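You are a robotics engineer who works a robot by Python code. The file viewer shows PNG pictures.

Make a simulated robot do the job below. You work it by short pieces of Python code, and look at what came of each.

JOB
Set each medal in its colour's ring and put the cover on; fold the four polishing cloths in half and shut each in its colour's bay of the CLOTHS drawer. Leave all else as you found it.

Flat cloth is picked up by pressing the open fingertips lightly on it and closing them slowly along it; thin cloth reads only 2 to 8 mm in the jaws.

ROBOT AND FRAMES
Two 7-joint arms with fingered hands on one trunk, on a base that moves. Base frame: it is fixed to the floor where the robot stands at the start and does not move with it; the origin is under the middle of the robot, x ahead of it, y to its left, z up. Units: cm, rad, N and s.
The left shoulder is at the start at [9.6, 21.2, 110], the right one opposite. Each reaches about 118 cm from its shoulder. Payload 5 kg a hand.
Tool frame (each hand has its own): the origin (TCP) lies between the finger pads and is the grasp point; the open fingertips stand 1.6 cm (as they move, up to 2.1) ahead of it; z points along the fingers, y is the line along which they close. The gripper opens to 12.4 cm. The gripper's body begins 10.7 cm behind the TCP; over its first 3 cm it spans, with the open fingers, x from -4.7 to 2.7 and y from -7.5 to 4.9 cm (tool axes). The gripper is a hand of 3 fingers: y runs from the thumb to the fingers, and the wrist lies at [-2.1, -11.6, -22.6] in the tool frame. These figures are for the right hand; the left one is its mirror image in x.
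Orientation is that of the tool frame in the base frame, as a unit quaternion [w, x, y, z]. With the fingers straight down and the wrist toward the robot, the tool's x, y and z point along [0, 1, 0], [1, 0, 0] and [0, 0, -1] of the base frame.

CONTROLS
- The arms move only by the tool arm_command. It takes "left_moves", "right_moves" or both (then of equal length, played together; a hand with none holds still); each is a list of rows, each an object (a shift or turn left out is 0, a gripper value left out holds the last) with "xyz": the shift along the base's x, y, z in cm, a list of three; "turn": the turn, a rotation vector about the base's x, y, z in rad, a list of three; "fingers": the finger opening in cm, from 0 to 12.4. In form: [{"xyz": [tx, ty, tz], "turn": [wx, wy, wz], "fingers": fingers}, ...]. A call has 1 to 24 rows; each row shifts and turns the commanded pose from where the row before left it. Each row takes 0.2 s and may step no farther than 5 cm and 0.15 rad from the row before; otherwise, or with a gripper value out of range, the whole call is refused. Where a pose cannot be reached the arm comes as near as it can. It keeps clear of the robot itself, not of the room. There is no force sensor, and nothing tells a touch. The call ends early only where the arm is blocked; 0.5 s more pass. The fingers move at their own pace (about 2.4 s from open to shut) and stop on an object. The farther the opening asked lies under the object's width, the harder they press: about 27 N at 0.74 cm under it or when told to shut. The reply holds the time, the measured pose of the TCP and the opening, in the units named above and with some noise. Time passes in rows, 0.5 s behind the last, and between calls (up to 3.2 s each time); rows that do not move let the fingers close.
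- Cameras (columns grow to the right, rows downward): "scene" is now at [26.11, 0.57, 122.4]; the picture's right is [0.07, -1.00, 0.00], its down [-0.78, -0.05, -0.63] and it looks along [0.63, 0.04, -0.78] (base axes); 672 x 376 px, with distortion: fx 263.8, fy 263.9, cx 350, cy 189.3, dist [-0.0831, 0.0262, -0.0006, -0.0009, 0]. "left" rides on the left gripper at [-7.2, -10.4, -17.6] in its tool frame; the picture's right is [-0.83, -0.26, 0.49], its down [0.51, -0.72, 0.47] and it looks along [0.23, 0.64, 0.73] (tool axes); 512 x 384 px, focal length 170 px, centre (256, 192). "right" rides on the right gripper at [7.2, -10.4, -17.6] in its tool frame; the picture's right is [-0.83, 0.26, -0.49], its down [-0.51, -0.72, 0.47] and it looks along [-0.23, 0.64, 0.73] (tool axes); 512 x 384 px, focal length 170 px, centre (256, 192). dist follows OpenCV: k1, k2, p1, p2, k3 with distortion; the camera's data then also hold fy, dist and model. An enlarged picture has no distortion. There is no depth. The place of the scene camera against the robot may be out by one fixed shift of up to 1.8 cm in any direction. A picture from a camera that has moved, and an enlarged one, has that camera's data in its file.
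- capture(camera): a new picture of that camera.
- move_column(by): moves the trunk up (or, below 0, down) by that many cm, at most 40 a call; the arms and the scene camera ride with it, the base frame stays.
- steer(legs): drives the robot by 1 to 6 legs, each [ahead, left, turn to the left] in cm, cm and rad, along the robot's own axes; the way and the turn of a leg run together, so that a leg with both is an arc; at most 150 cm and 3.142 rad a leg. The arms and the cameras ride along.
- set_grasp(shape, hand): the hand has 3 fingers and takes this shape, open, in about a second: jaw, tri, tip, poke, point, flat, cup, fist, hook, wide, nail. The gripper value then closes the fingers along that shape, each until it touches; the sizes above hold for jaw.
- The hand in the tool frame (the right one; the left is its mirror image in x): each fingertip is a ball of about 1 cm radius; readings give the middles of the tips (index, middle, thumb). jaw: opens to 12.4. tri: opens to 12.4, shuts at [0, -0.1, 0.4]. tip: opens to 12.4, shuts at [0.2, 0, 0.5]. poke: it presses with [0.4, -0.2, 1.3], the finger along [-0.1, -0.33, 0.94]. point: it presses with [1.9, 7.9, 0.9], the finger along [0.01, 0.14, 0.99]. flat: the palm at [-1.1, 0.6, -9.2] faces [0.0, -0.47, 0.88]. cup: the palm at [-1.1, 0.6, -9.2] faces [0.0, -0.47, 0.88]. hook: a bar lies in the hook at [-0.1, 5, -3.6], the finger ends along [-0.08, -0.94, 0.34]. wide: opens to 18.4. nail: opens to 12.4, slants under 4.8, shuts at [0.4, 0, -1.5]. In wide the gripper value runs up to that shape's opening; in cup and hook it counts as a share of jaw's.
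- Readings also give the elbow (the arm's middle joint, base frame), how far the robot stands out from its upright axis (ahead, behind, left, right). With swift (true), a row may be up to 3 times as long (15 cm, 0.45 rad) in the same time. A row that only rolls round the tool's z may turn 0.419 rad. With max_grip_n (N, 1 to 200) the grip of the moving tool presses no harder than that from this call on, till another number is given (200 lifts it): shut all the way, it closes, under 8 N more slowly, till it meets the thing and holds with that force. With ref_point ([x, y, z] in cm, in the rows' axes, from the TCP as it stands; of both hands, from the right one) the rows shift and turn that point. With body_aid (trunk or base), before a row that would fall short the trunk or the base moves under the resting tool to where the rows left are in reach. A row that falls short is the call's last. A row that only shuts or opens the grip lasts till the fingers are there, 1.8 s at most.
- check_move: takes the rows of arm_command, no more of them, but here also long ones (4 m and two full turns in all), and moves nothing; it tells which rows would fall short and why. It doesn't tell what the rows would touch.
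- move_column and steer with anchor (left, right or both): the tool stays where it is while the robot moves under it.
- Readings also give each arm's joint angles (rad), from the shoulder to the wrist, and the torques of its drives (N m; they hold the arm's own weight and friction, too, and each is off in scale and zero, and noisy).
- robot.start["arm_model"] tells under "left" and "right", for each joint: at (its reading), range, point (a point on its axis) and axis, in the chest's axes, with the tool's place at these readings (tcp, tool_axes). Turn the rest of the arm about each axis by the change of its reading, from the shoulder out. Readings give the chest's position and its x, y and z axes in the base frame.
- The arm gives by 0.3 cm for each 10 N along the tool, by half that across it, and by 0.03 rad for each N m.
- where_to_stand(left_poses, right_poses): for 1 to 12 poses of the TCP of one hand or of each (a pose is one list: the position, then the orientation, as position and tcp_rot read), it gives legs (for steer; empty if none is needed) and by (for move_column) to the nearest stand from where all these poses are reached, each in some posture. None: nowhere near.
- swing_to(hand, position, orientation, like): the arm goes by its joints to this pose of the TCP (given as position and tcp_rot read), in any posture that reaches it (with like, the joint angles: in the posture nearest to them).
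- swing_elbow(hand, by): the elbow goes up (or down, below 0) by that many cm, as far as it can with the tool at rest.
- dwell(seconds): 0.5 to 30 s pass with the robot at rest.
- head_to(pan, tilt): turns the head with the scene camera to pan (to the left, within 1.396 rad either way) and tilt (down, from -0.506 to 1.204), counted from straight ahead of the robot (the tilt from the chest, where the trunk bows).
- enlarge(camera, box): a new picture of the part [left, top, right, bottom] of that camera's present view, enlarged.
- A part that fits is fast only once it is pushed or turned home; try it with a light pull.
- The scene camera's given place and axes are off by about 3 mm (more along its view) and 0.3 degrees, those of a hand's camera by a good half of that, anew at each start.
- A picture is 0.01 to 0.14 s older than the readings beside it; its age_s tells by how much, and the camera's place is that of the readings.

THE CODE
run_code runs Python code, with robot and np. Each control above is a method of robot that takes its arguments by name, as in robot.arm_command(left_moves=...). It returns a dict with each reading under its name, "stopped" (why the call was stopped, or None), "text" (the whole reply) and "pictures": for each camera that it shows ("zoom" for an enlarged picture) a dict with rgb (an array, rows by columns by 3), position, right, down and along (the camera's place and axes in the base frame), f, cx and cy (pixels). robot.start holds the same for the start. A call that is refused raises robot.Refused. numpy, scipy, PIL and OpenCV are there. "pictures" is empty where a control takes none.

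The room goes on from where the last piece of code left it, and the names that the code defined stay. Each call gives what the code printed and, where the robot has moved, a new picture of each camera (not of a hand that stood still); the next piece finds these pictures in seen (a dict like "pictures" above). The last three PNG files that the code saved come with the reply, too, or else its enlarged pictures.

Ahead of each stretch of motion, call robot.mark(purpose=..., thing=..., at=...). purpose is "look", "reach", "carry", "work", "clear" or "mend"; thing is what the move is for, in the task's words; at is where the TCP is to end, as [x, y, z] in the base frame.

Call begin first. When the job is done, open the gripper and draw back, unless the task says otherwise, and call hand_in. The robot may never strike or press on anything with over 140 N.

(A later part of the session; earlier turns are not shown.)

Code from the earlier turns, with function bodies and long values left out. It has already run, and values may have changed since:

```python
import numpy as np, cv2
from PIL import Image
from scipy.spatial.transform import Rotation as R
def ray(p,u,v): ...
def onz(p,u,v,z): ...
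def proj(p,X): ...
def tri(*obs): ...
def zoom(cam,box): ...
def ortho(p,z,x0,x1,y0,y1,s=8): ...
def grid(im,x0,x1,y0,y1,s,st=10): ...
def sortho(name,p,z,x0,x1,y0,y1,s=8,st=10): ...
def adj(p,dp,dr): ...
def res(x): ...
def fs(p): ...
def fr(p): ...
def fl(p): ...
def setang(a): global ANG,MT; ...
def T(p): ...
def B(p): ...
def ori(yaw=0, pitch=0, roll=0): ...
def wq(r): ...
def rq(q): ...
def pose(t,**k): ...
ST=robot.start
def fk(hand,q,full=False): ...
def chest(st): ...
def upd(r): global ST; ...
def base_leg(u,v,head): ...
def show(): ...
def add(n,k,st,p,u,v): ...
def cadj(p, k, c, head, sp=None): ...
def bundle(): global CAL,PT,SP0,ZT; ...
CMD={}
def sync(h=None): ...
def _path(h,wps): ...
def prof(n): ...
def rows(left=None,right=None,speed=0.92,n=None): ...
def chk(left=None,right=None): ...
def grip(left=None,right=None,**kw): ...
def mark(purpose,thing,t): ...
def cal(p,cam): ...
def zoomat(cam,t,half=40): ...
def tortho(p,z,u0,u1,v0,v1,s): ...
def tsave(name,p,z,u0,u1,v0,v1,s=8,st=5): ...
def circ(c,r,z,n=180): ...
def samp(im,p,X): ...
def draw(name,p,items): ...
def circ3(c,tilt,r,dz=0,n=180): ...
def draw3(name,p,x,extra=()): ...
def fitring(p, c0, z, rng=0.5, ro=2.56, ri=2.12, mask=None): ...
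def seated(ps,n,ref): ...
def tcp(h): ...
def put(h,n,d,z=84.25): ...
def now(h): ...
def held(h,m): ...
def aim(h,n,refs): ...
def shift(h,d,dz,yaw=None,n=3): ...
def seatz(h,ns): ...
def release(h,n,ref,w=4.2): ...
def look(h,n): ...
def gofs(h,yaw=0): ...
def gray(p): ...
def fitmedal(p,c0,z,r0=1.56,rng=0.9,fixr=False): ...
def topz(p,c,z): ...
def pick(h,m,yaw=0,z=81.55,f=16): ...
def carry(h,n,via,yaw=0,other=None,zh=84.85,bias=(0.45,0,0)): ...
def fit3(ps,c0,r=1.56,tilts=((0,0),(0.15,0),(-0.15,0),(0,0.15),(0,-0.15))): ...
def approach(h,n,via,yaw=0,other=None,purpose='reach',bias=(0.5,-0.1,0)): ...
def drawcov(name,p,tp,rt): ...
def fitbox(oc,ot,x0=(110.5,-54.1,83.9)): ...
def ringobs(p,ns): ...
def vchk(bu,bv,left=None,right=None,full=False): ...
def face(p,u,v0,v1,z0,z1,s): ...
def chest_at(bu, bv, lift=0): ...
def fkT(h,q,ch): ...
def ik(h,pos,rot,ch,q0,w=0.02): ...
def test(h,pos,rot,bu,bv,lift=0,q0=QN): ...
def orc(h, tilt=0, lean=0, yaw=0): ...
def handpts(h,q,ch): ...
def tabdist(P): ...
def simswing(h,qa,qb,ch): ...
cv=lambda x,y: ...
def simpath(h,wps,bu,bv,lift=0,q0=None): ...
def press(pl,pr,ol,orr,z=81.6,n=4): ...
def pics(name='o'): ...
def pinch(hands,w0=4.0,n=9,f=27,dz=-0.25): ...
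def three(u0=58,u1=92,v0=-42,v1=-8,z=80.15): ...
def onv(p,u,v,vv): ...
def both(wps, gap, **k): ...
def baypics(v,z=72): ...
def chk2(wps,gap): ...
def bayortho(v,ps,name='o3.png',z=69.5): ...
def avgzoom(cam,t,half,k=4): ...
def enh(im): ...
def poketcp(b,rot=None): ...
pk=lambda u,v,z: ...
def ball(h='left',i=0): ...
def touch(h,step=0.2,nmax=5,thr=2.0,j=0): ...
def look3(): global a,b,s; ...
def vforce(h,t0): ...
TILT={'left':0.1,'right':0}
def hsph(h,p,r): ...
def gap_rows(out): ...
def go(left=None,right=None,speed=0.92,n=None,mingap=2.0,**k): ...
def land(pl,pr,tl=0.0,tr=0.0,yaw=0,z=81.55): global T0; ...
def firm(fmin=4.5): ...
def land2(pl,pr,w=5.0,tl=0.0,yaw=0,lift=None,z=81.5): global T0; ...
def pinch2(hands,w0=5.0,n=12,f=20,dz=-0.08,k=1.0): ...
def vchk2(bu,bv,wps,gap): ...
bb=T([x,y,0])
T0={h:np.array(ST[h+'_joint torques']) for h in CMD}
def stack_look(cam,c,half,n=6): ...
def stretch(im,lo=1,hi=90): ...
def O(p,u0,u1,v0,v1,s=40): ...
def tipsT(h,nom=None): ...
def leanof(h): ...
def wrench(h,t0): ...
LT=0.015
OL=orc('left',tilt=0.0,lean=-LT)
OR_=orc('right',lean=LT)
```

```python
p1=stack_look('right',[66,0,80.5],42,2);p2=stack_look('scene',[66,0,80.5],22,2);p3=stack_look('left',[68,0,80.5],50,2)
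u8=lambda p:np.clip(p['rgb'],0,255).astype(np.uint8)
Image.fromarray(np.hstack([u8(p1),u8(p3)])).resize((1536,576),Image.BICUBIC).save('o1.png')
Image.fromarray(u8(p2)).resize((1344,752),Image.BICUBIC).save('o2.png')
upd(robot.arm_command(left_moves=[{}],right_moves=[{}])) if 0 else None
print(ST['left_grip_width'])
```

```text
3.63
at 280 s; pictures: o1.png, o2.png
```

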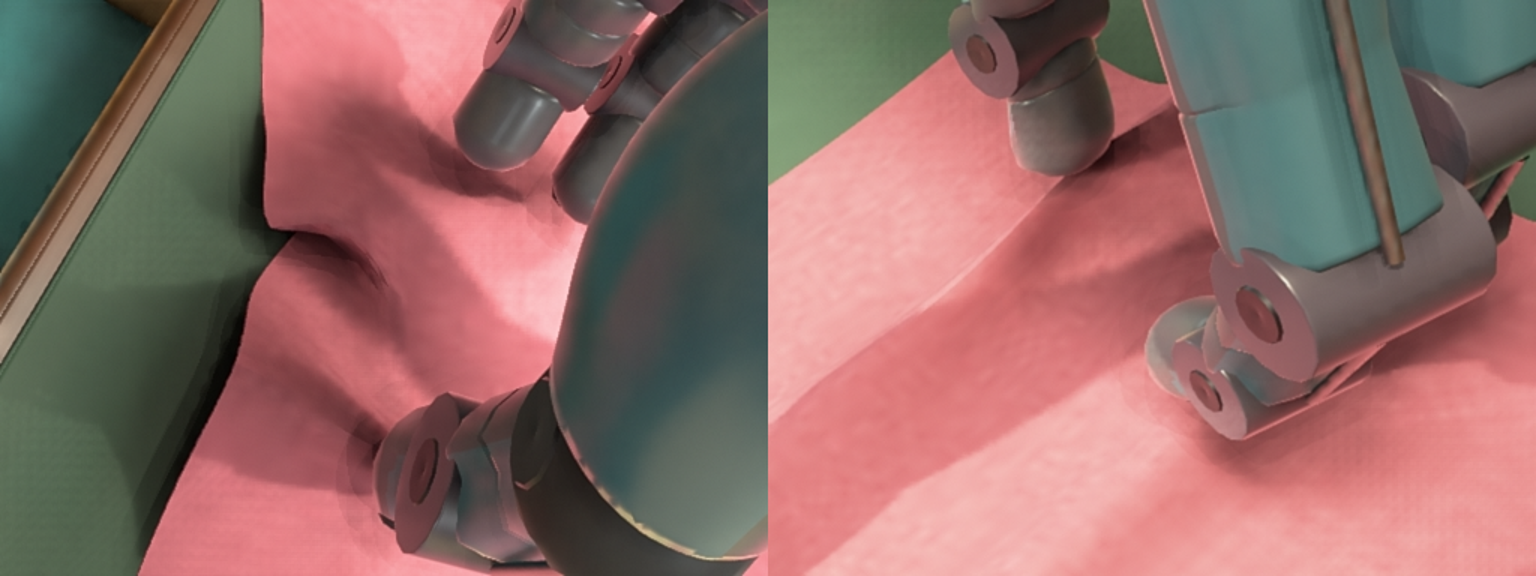

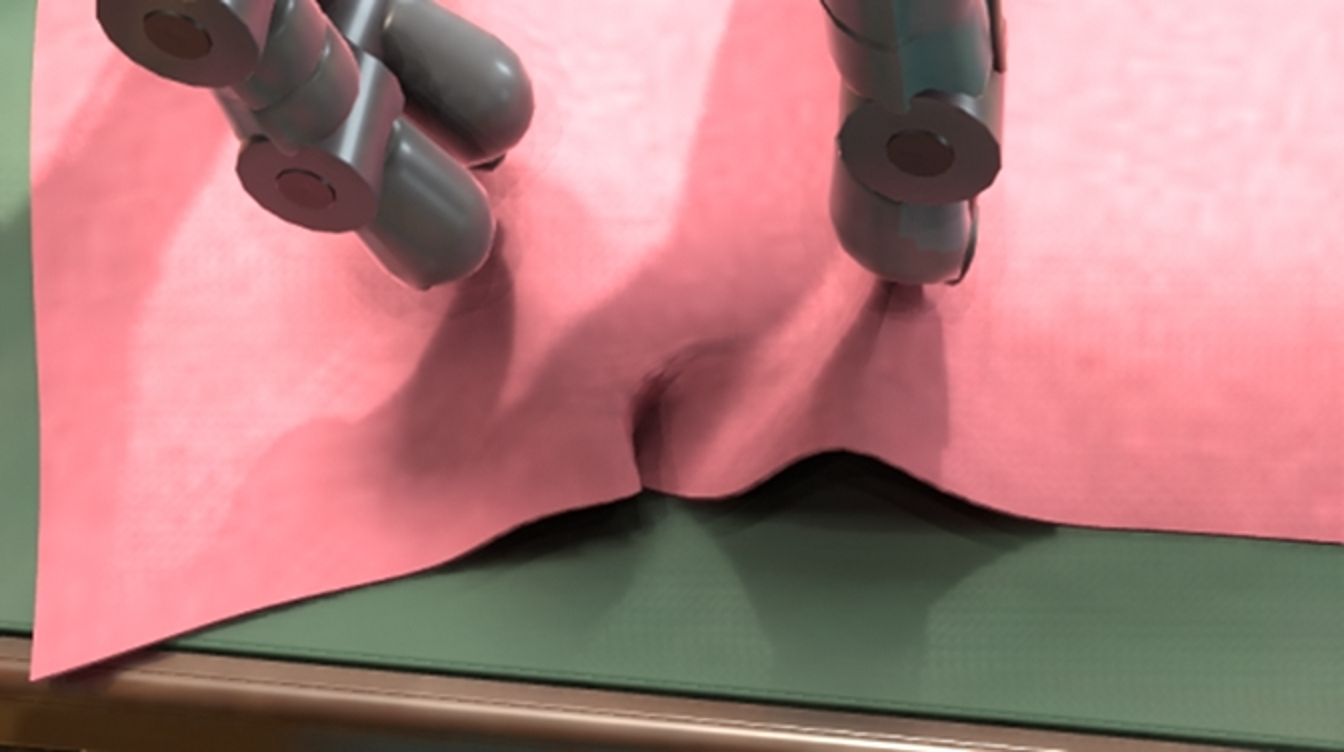

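```python
def land3(pl,pr,yaw=0,wl=5.5,wr=5.5,z=81.5,lt=0.015,hands=('left','right')):
    global T0
    O={'left':R.from_rotvec([0,0,yaw])*orc('left',lean=-lt),'right':R.from_rotvec([0,0,yaw])*orc('right',lean=lt)}
    P={'left':pl,'right':pr};W={'left':wl,'right':wr};w={}
    for h in hands:
        T0[h]=np.array(ST[h+'_joint torques'])
        e=CMD[h][0]-now(h)[0];e[2]=0;e=np.clip(e,-0.25,0.25)*0.7
        w[h]=[(np.r_[P[h],82.7]+e,O[h],W[h]),(np.r_[P[h],z]+e,O[h],W[h])]
    go(**w,n=6)
    for h in hands:print(h,now(h)[0].round(2),'F',vforce(h,T0[h]),leanof(h),ST[h+'_grip_width'],tipsT(h).round(2).tolist())
mark('mend','pink cloth: fingertips on its midline',[75.2,1.6,81.6])
land3([83.1,3.3],[67.3,-0.1],yaw=0.2,wl=5.6,wr=5.2)
pics()
```

```text
left 6 rows -> [83.07  3.28 81.68] err [-0.2   0.07  0.18] [-0.001  0.002 -0.005] w 5.5 elb [ 41.  28. 109.]
right 6 rows -> [ 6.727e+01 -6.000e-02  8.162e+01] err [-0.1   0.01  0.12] [-0.001 -0.002 -0.003] w 5.28 elb [ 49. -49.  95.]
left [82.98  3.22 81.67] F 2.7 (0.0173, -0.0027, 0.015) 5.5 [[82.86, -0.53, 81.19], [85.31, -0.08, 81.28], [82.29, 6.98, 81.21]]
right [67.31  0.12 81.61] F 2.8 (0.0105, -0.0005, 0.015) 5.28 [[65.85, 3.55, 81.11], [68.17, 3.94, 81.25], [68.09, -3.46, 81.25]]
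at 282 s; pictures: scene, right, left, o1.png, o2.png
```

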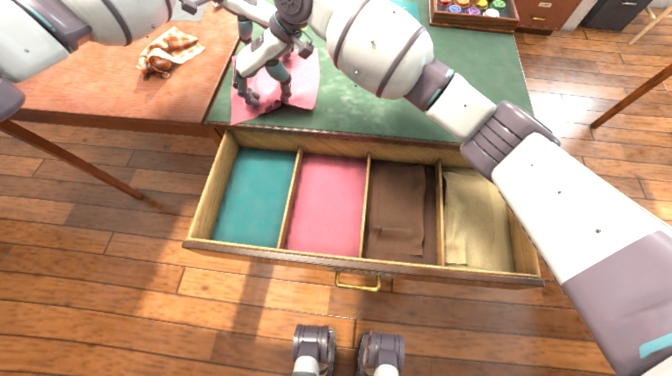

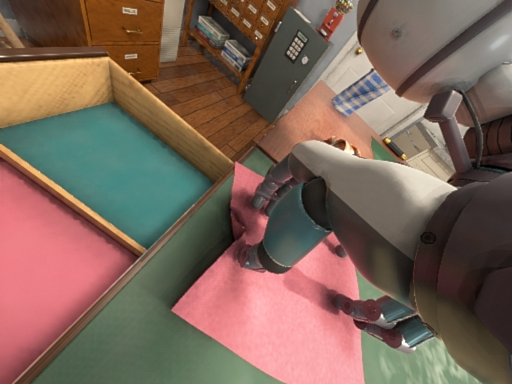

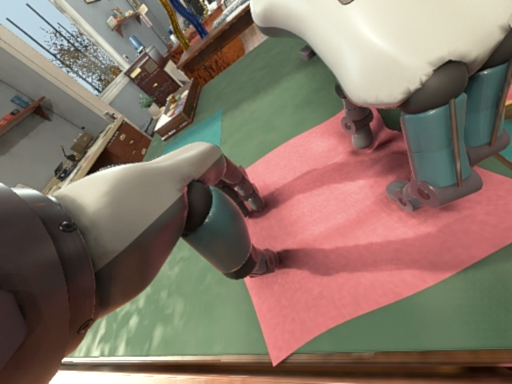

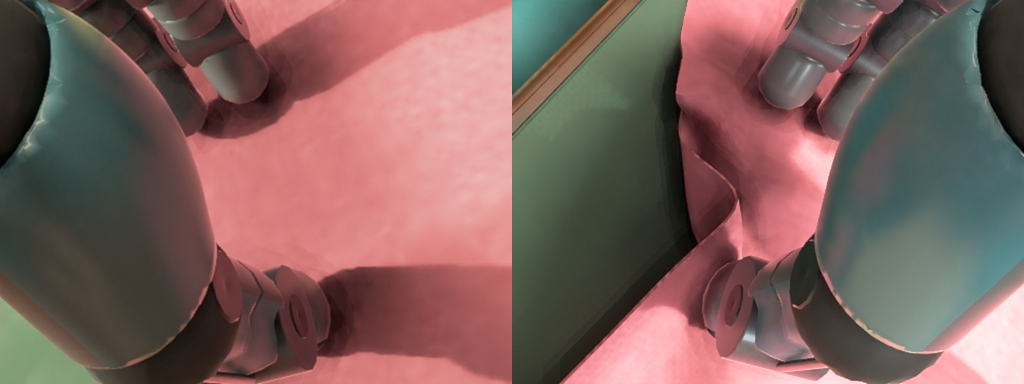

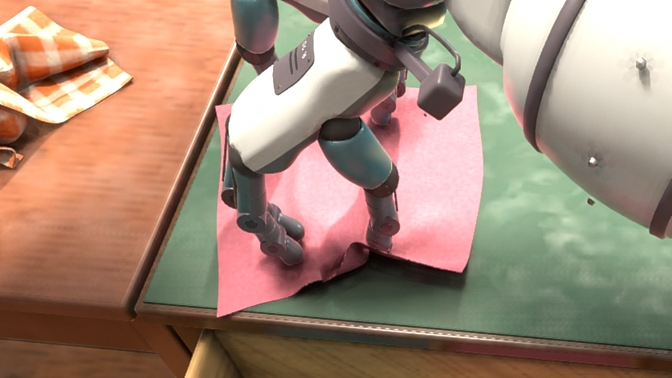

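```python
three(56,92,-16,20)
p2=stack_look('scene',[66,-2,80.5],28,2)
Image.fromarray(u8(p2)).resize((1344,752),Image.BICUBIC).save('o1.png')
print(wrench('left',T0['left']),wrench('right',T0['right']))
```

```text
(array([-0.3,  0.1,  2.8]), array([-2.68, -0.15, -0.11,  0.14, -0.44,  0.  ,  0.19])) (array([ 1.3, -0.1,  2.9]), array([-1.53, -0.32, -2.14, -1.27,  0.07, -0.44, -0.03]))
at 282 s; pictures: o2.png, o1.png
```

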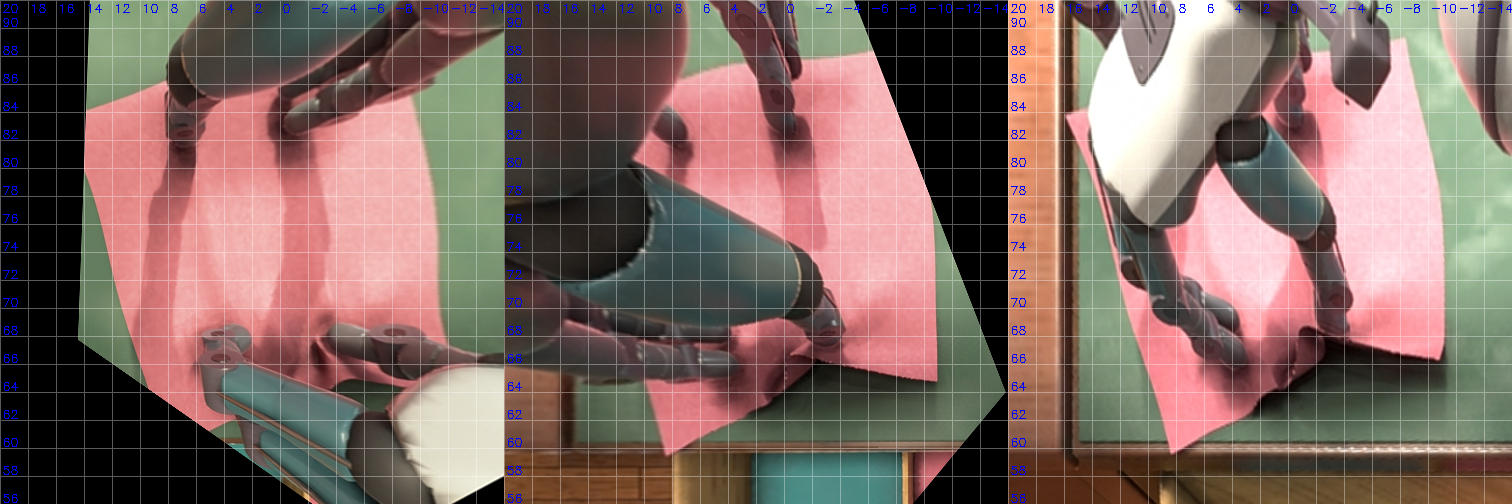

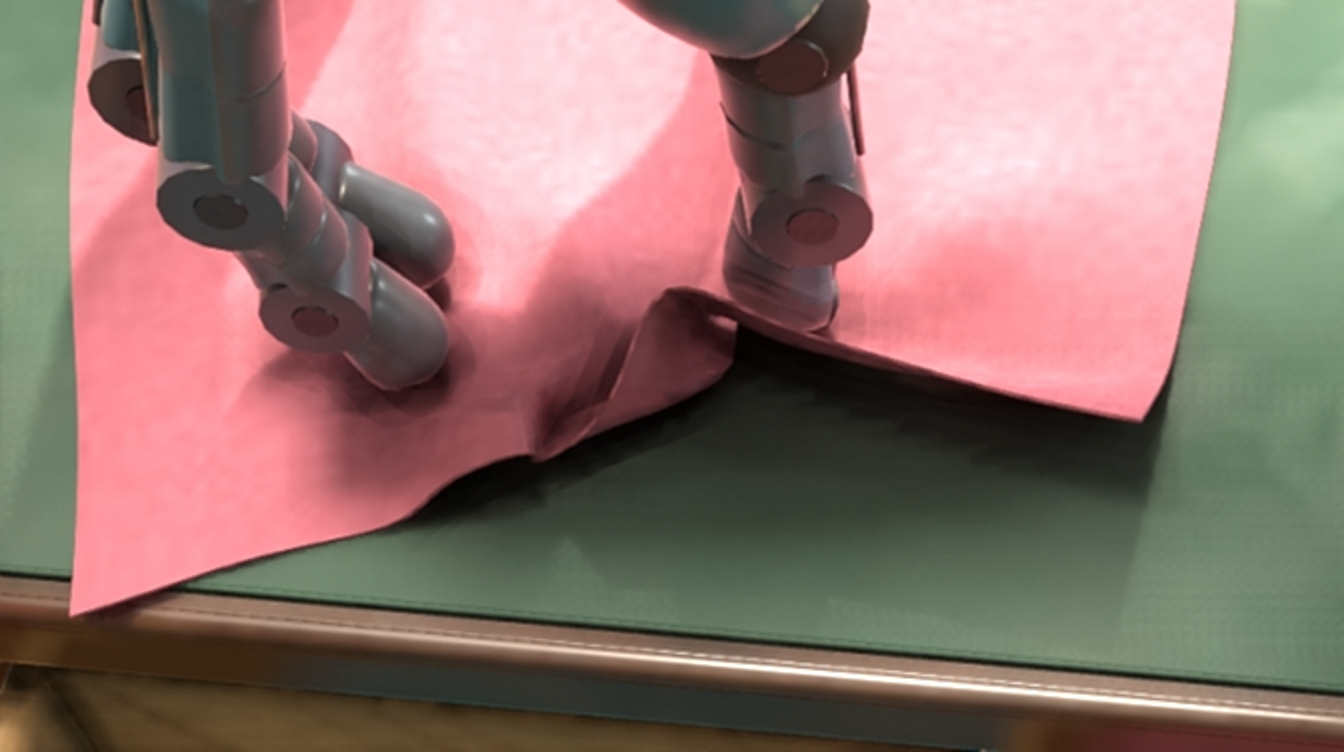

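```python
def pinch3(ks,n=12,f=20,dz0=-0.15,dz=-0.08):
    a={}
    for h,k in ks.items():
        w0=CMD[h][2]
        y=CMD[h][1].apply([0,-1,0]);y[2]=0;st=y/np.linalg.norm(y)*k*(w0/2)/n+[0,0,dz/n]
        a[h+'_moves']=[{'xyz':[0,0,dz0]}]+[{'fingers':float(w),'xyz':[float(x) for x in st]} for w in np.linspace(w0,0,n+1)[1:]]+[{}]
        CMD[h][0]=CMD[h][0]+T(st)*n+[0,0,dz0];CMD[h][2]=0
    upd(robot.arm_command(**a,max_grip_n=f))
    for h in ks:print(h,'w',ST[h+'_grip_width'],ST[h+'_fingertips'],now(h)[0].round(2),'F',vforce(h,T0[h]),leanof(h))
mark('work','pink cloth: pinch its midline',[75,3,81.5])
pinch3({'left':1.0,'right':0.0})
pics();three(56,92,-16,20)
```

```text
left w 0.92 [[-0.97, 1.19, 0.35], [1.48, 1.02, 0.29], [-0.23, -0.72, 0.09]] [82.53  6.07 81.71] F 5.1 (0.023, -0.001, 0.015)
right w 0.63 [[0.88, 1.09, 0.32], [-1.53, 1.09, 0.42], [-0.12, -0.76, 0.06]] [ 6.725e+01 -2.000e-02  8.146e+01] F 10.3 (0.0203, -0.0067, 0.015)
at 285 s; pictures: scene, right, left, o1.png, o2.png
```

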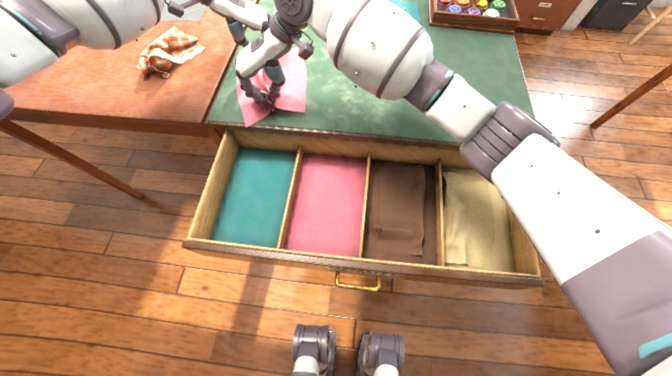

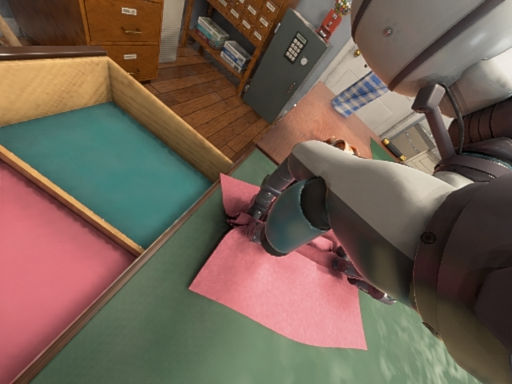

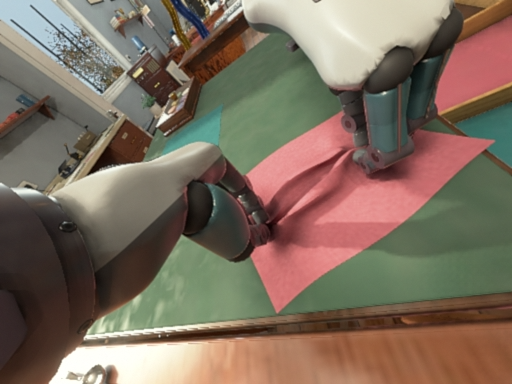

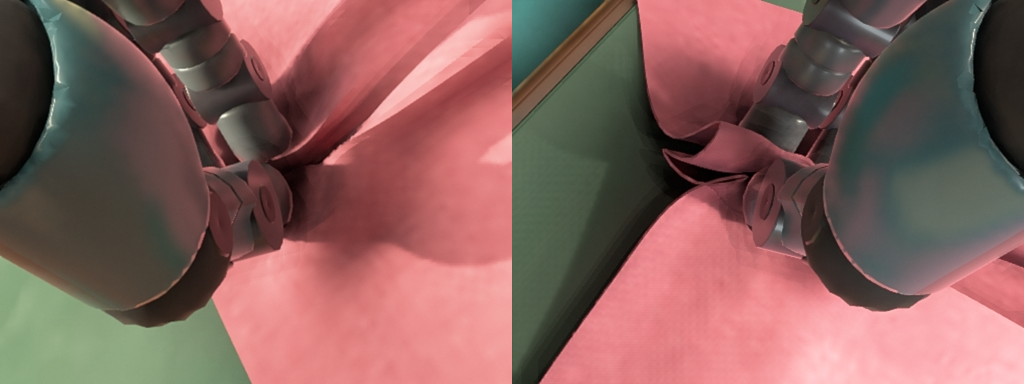

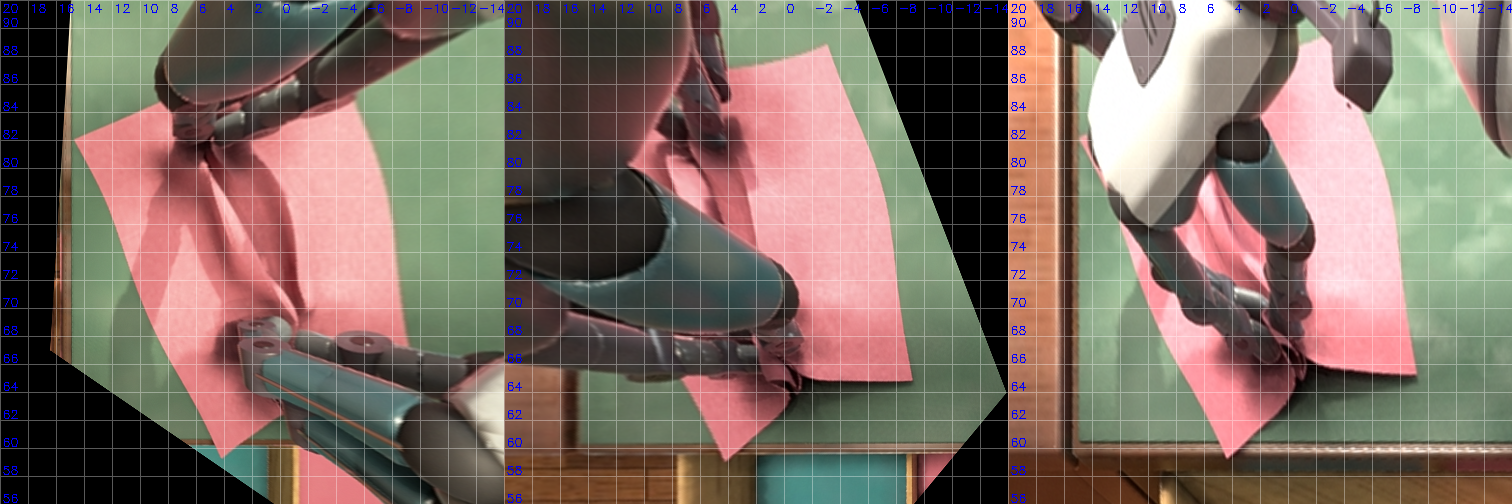

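```python
TILT['left']=0.0
def pair(c,ang,gap,yaw,lean=0.0):
    d=np.array([np.cos(ang),np.sin(ang),0])*gap/2;Y=R.from_rotvec([0,0,yaw])
    return (np.array(c)+d,Y*orc('left',lean=lean)),(np.array(c)-d,Y*orc('right',lean=lean))
W=[pair([74.9,3.0,84],0.36,16.45,0.2),pair([74.9,3.0,89],0.22,16.4,0.14),pair([74.5,2.8,94.5],0.0,16.4,0.0)]
mark('carry','pink cloth: lift so that it hangs doubled',[74.5,2.8,94.5])
go(left=[w[0] for w in W],right=[w[1] for w in W],n=9)
for h in CMD:print(h,ST[h+'_grip_width'],ST[h+'_fingertips'])
a=zoomat('left',now('left')[0]+[-4,0,-5],70);b=zoomat('right',now('right')[0]+[2,0,-5],70);c=zoomat('scene',[68,2,88],50)
Image.fromarray(np.hstack([a['rgb'],b['rgb']])).save('o1.png');Image.fromarray(c['rgb']).save('o2.png')
```

```text
left 9 rows -> [82.51  2.8  94.58] err [-0.19 -0.    0.08] [-0.006  0.001 -0.005] w 0.86 elb [ 43.  29. 114.]
right 9 rows -> [66.31  2.77 94.3 ] err [ 0.01 -0.03 -0.2 ] [-0.004  0.003  0.001] w 0.21 elb [ 52. -47. 101.]
left 0.86 [[-0.84, 1.3, 0.42], [1.48, 0.98, 0.31], [-0.07, -0.69, 0.09]]
right 0.21 [[0.69, 1.0, 0.49], [-1.49, 0.78, 0.3], [-0.08, -0.58, 0.14]]
at 288 s; pictures: scene, right, left, o1.png, o2.png
```

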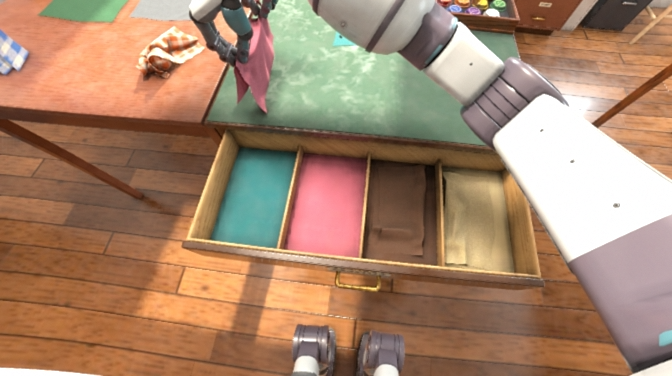

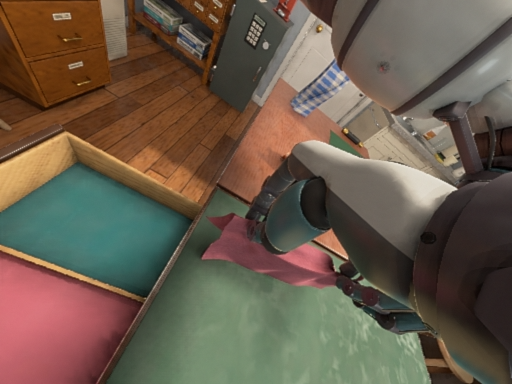

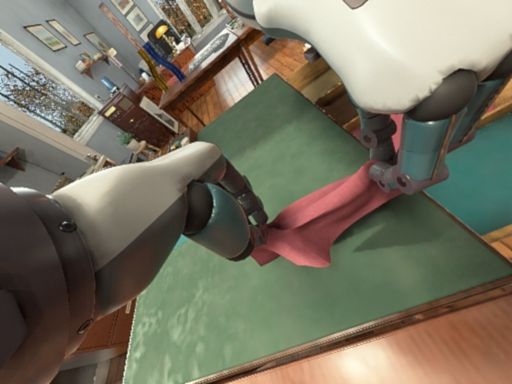

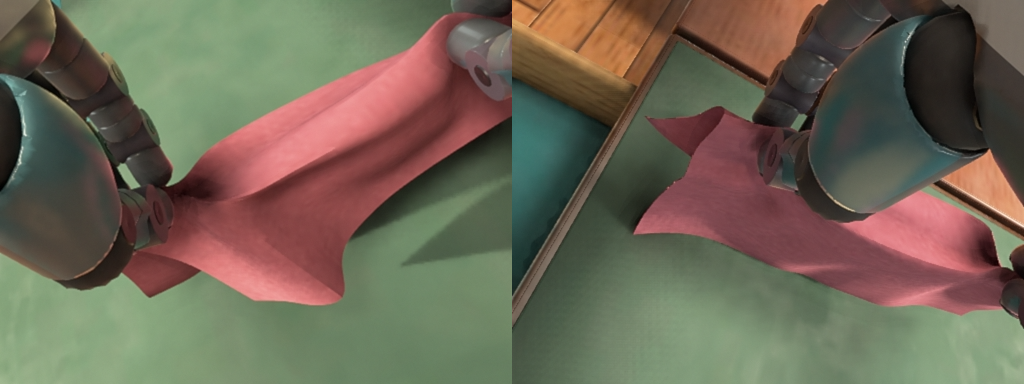

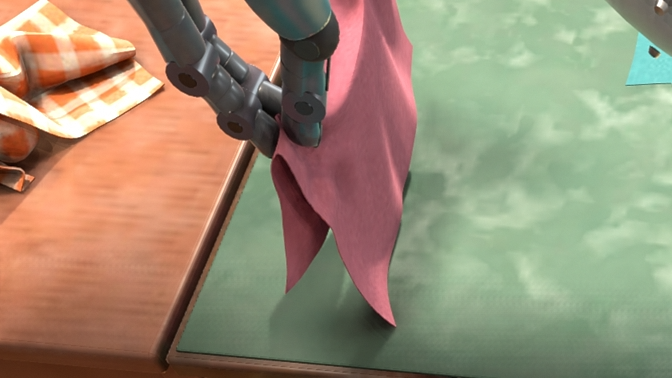

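```python
for ob in [((b,134,117),(c,286,293)),((b,121,234),(c,396,327))]:
    X,e=tri(*ob);print(T(X).round(2),e)
a=zoomat('left',now('left')[0]+[-4,0,-5],70);b=zoomat('right',now('right')[0]+[2,0,-5],70);c=zoomat('scene',[72,2,88],50)
b2=zoomat('right',now('left')[0]+[-4,0,-5],50)
Image.fromarray(np.hstack([a['rgb'],b['rgb'],b2['rgb']])).save('o1.png');Image.fromarray(c['rgb']).save('o2.png')
```

```text
[60.74  4.48 86.73] [0.08, 0.08]
[63.96  0.14 80.35] [0.12, 0.12]
at 288 s; pictures: o1.png, o2.png
```

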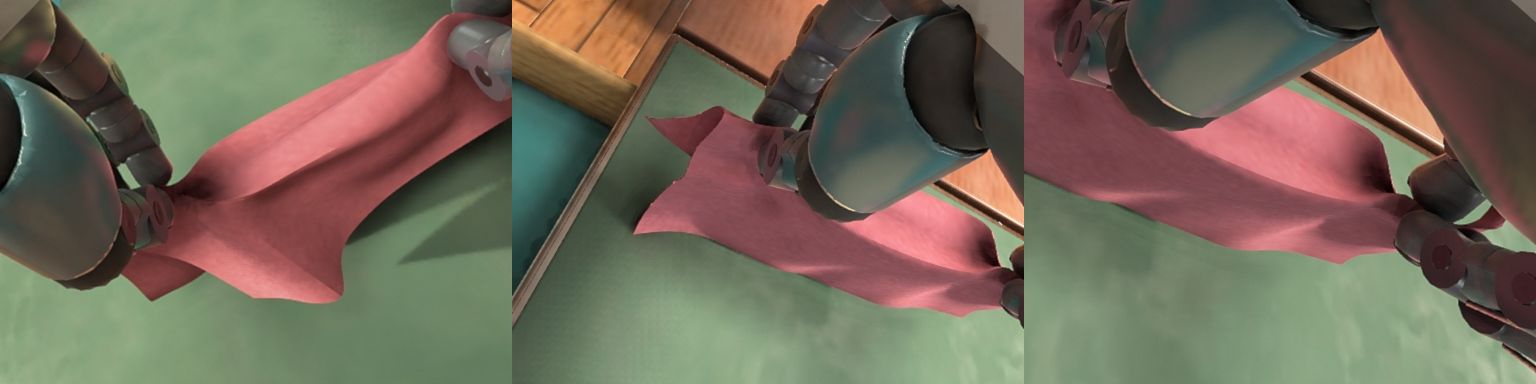

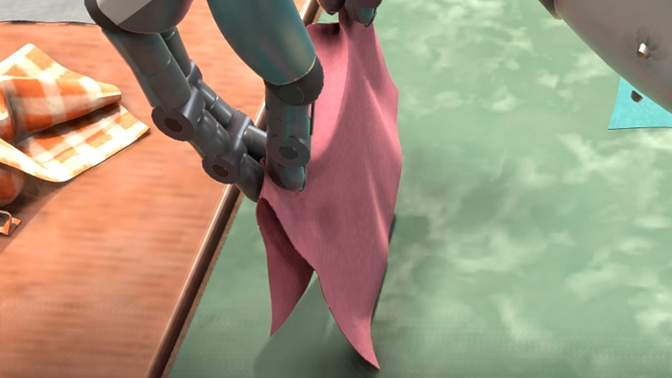

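```python
for ob in [((a,152,300),(b2,318,263),(c,398,92)),((a,152,300),(b2,318,263)),((b2,318,263),(c,398,92)),((a,342,290),(b2,350,135)),((a,342,290),(c,305,22))]:
    X,e=tri(*ob);print(T(X).round(2),e)
a3=zoomat('left',now('left')[0]+[0,0,-5],45);b3=zoomat('right',now('left')[0]+[0,1,-5],32);c3=zoomat('scene',now('left')[0]+[0,1,-5],25)
Image.fromarray(np.hstack([a3['rgb'],b3['rgb']])).save('o1.png');Image.fromarray(c3['rgb']).save('o2.png')
```

```text
[88.33  3.55 83.8 ] [0.18, 0.22, 0.08]
[88.25  3.59 83.93] [0.19, 0.19]
[88.38  3.64 83.67] [0.14, 0.14]
[78.64  7.2  92.62] [2.49, 2.49]
[78.52  7.   93.56] [2.76, 2.76]
at 288 s; pictures: o1.png, o2.png
```

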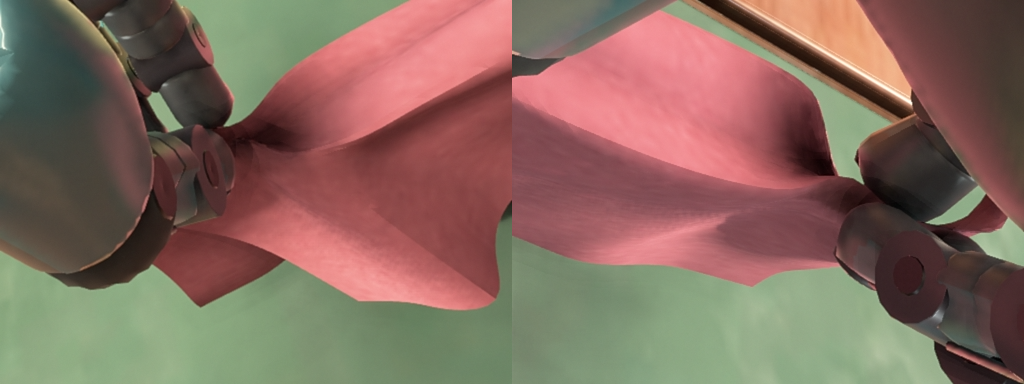

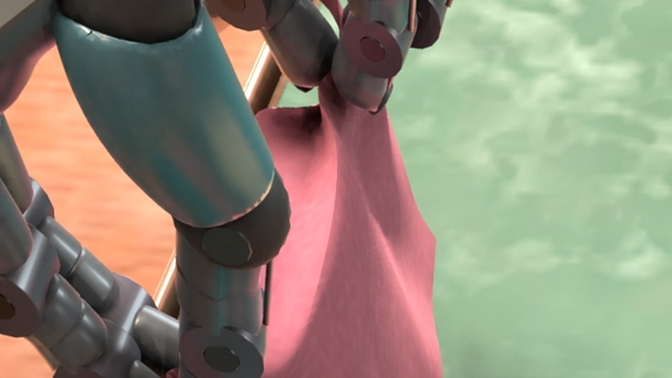

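```python
wp=[([68,1.5,95.6],0.0),([52,-1,95.6],0.0),([45.4,-1.8,94],0.0),([45.6,-2,88],0.0),([46.7,-2,84.5],0.02),([46.4,-2.5,82.5],0.04)]
chk2(wp+[([46.2,-7.5,78.8],0.08),([46.2,-13,76],0.1),([46.2,-24,74],0.05),([46.2,-22,71.4],0.05)],16.3)
mark('carry','pink cloth to the pink bay',[46.4,-2.5,82.5])
both(wp,16.3,speed=0.75)
for h in CMD:print(h,ST[h+'_grip_width'],ST[h+'_fingertips'])
a,b,s=baypics(-3,z=76)
```

```text
every row is in reach
left 13 rows -> [54.34 -2.38 82.37] err [-0.21  0.12 -0.13] [-0.009  0.     0.001] w 0.84 elb [ 26.  40. 113.]
right 13 rows -> [38.2  -2.34 82.13] err [-0.05  0.16 -0.37] [-0.006  0.006  0.003] w 0.22 elb [ 43. -56.  88.]
left 0.84 [[-0.71, 1.12, 0.45], [1.48, 0.98, 0.31], [-0.07, -0.69, 0.09]]
right 0.22 [[0.69, 1.0, 0.49], [-1.52, 0.78, 0.39], [-0.08, -0.58, 0.14]]
at 292 s; pictures: scene, right, left, o1.png, o2.png
```

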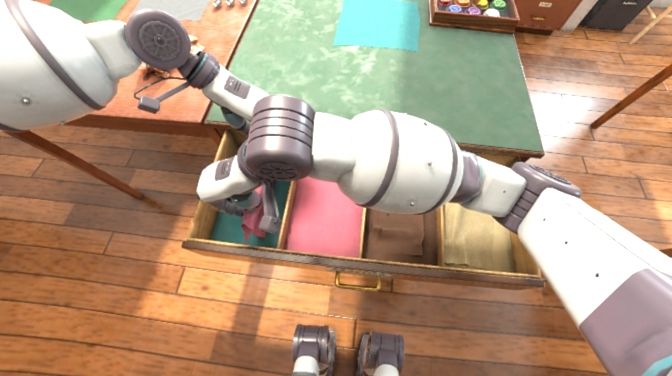

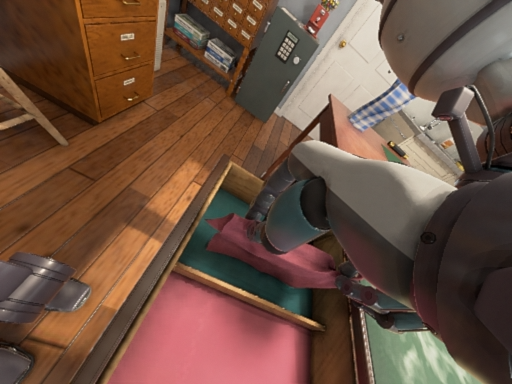

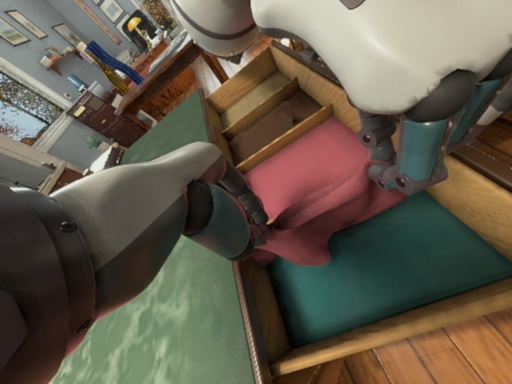

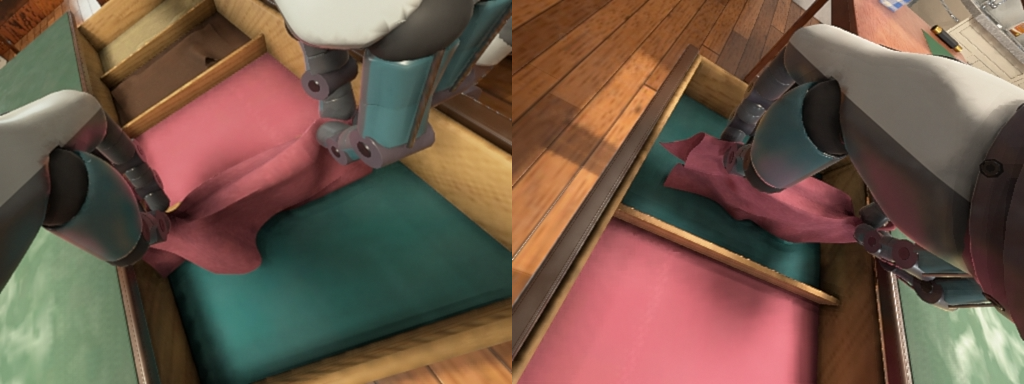

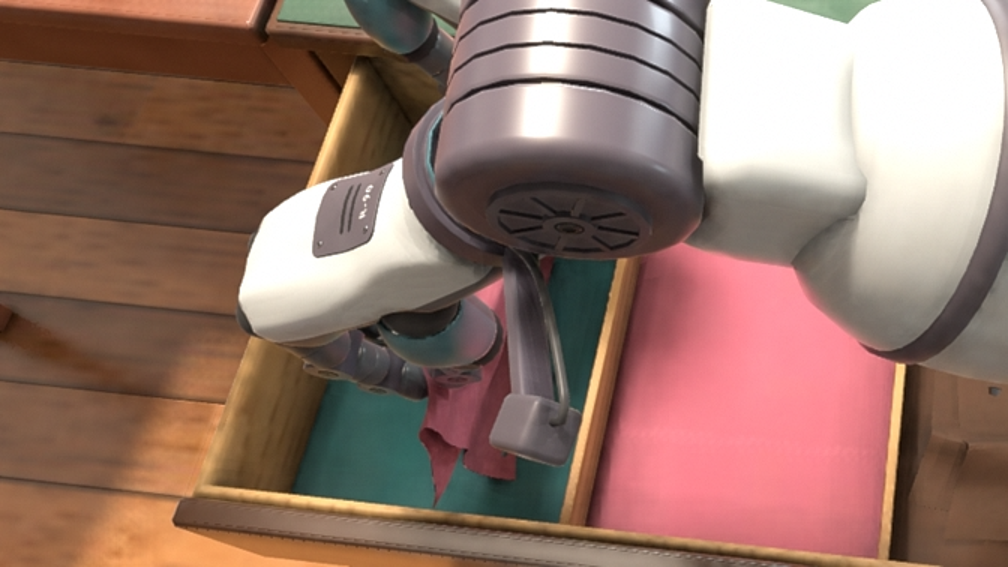

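```python
Ol=lambda l:orc('left',lean=l);Or=lambda l:orc('right',lean=l)
L_=[([54.4,-7.3,79.0],Ol(.08)),([54.4,-12.5,76],Ol(.1)),([54.4,-17.5,73.8],Ol(.12)),([54.4,-20.5,72.4],Ol(.12)),([54.4,-21.2,71.5],Ol(.12))]
R_=[([38.1,-7.5,79.0],Or(.08)),([38.1,-13.3,76],Or(.1)),([38.1,-19.5,74.6],Or(.08)),([38.2,-24.0,74.1],Or(.04)),([38.2,-23.2,72.3],Or(.03))]
mark('work','pink cloth: fold it down into the pink bay',[46.3,-22,71.8])
go(left=L_,right=R_,n=17)
for h in CMD:print(h,ST[h+'_grip_width'],ST[h+'_fingertips'])
a,b,s=baypics(-17,z=70)
bayortho(-17,[a,b,s],z=69.1)
```

```text
left 17 rows -> [ 54.14 -21.2   71.4 ] err [-0.26 -0.   -0.1 ] [-0.008 -0.003  0.002] w 0.81 elb [ 39.  28. 103.]
right 17 rows -> [ 38.15 -23.15  71.98] err [-0.05  0.05 -0.32] [0.001 0.002 0.003] w 0.15 elb [ 31. -79.  93.]
left 0.81 [[-0.71, 1.12, 0.45], [1.52, 0.9, 0.25], [-0.11, -0.6, 0.06]]
right 0.15 [[0.75, 0.98, 0.55], [-1.55, 0.8, 0.43], [-0.1, -0.72, 0.17]]
at 296 s; pictures: scene, right, left, o1.png, o2.png, o3.png
```

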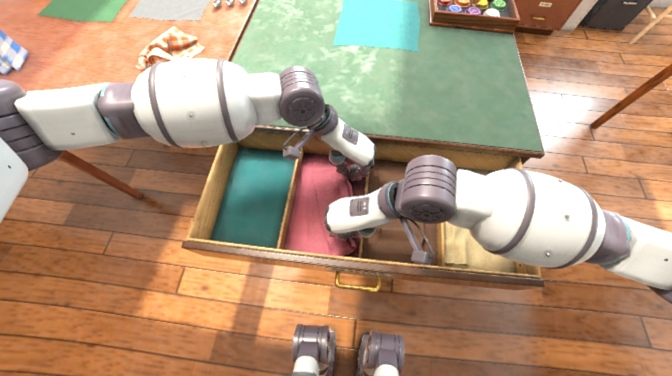

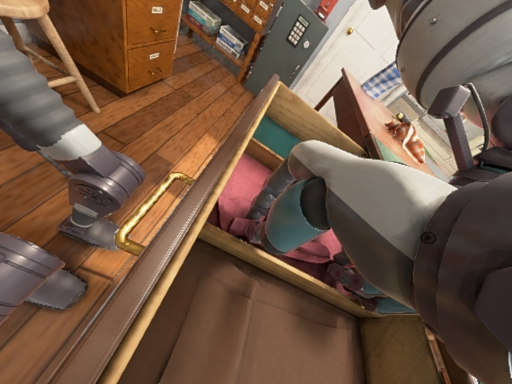

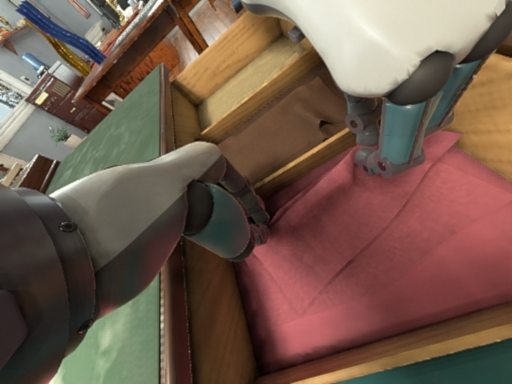

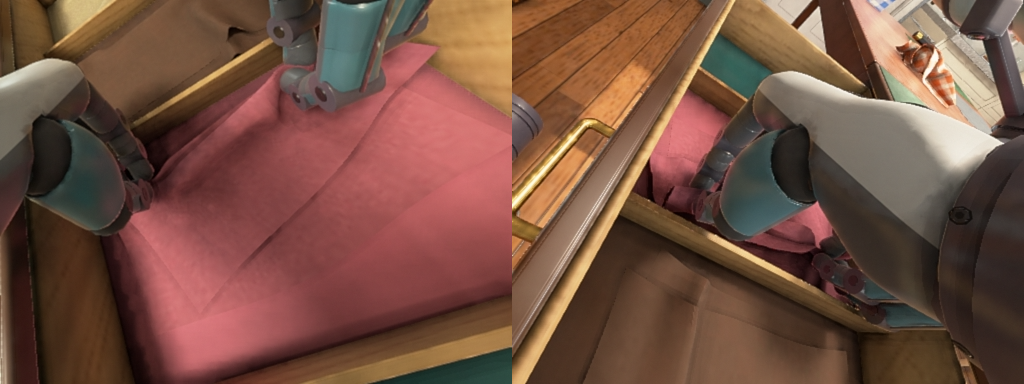

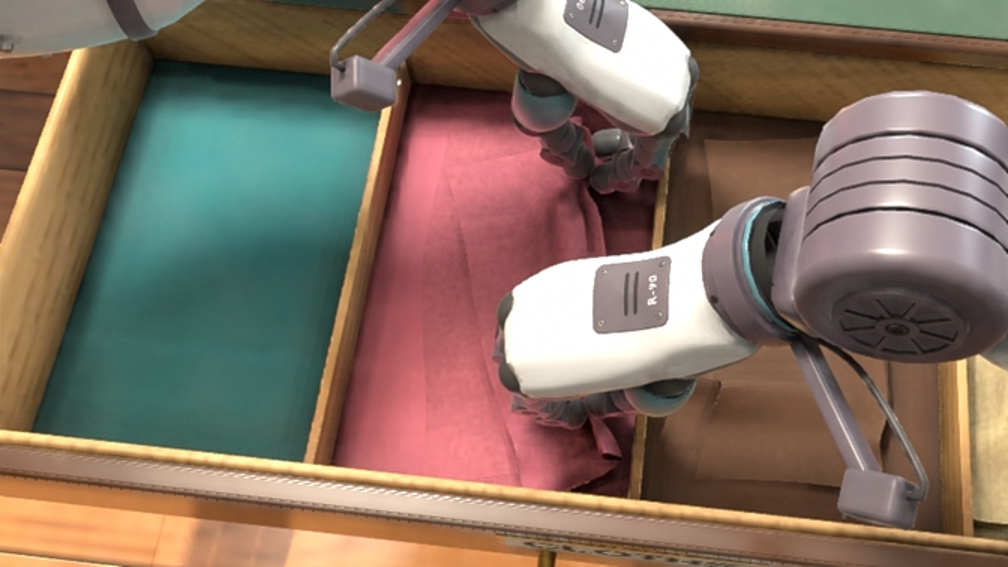

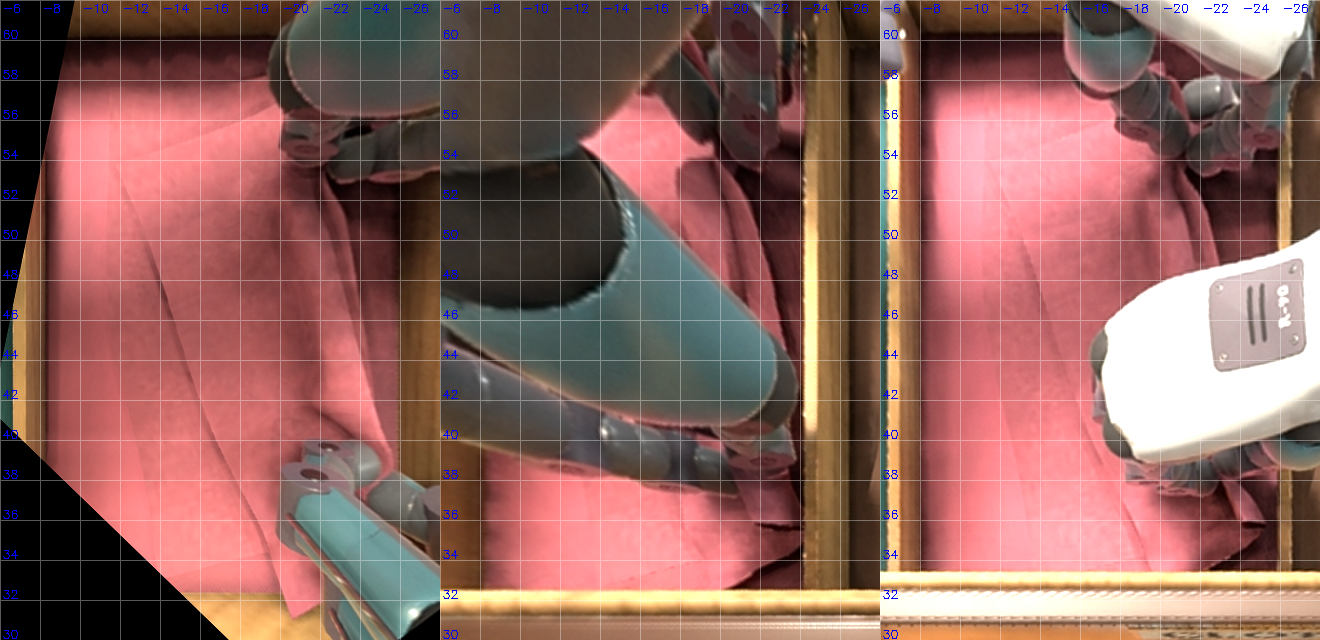

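```python
mark('clear','pink cloth: let go of the crease',[46,-18,76])
go(left=[([54.4,-20.7,71.6],None,1.6)],right=[([38.2,-22.5,72.4],None,1.6)],n=3)
go(left=[([54.2,-20.2,74.2],Ol(.08),1.8),([53.5,-16.5,76.5],Ol(.05),1.8)],right=[([38.1,-22.1,74.8],Or(.0),1.8),([37.7,-19.5,76.5],Or(-.03),1.8)],n=5)
a,b,s=baypics(-17,z=70)
def eortho(v,ps,name='o3.png',z=69.1):
    Image.fromarray(np.hstack([grid(enh(tortho(p,z,30,62,v-11,v+11,20)),30,62,v-11,v+11,20,2) for p in ps])).save(name)
eortho(-17,[a,b,s])
```

```text
left 3 rows -> [ 54.18 -20.58  71.62] err [-0.22  0.12  0.02] [-0.009 -0.005  0.002] w 1.5 elb [ 39.  29. 103.]
right 3 rows -> [ 38.19 -22.59  72.24] err [-0.01 -0.09 -0.16] [0.001 0.002 0.005] w 1.65 elb [ 32. -78.  92.]
left 5 rows -> [ 53.34 -16.35  76.5 ] err [-0.16  0.15 -0.  ] [-0.006 -0.004  0.001] w 1.73 elb [ 35.  33. 106.]
right 5 rows -> [ 37.69 -19.59  76.31] err [-0.01 -0.09 -0.19] [-0.001 -0.004  0.001] w 1.77 elb [ 36. -74.  92.]
at 299 s; pictures: scene, right, left, o1.png, o2.png, o3.png
```

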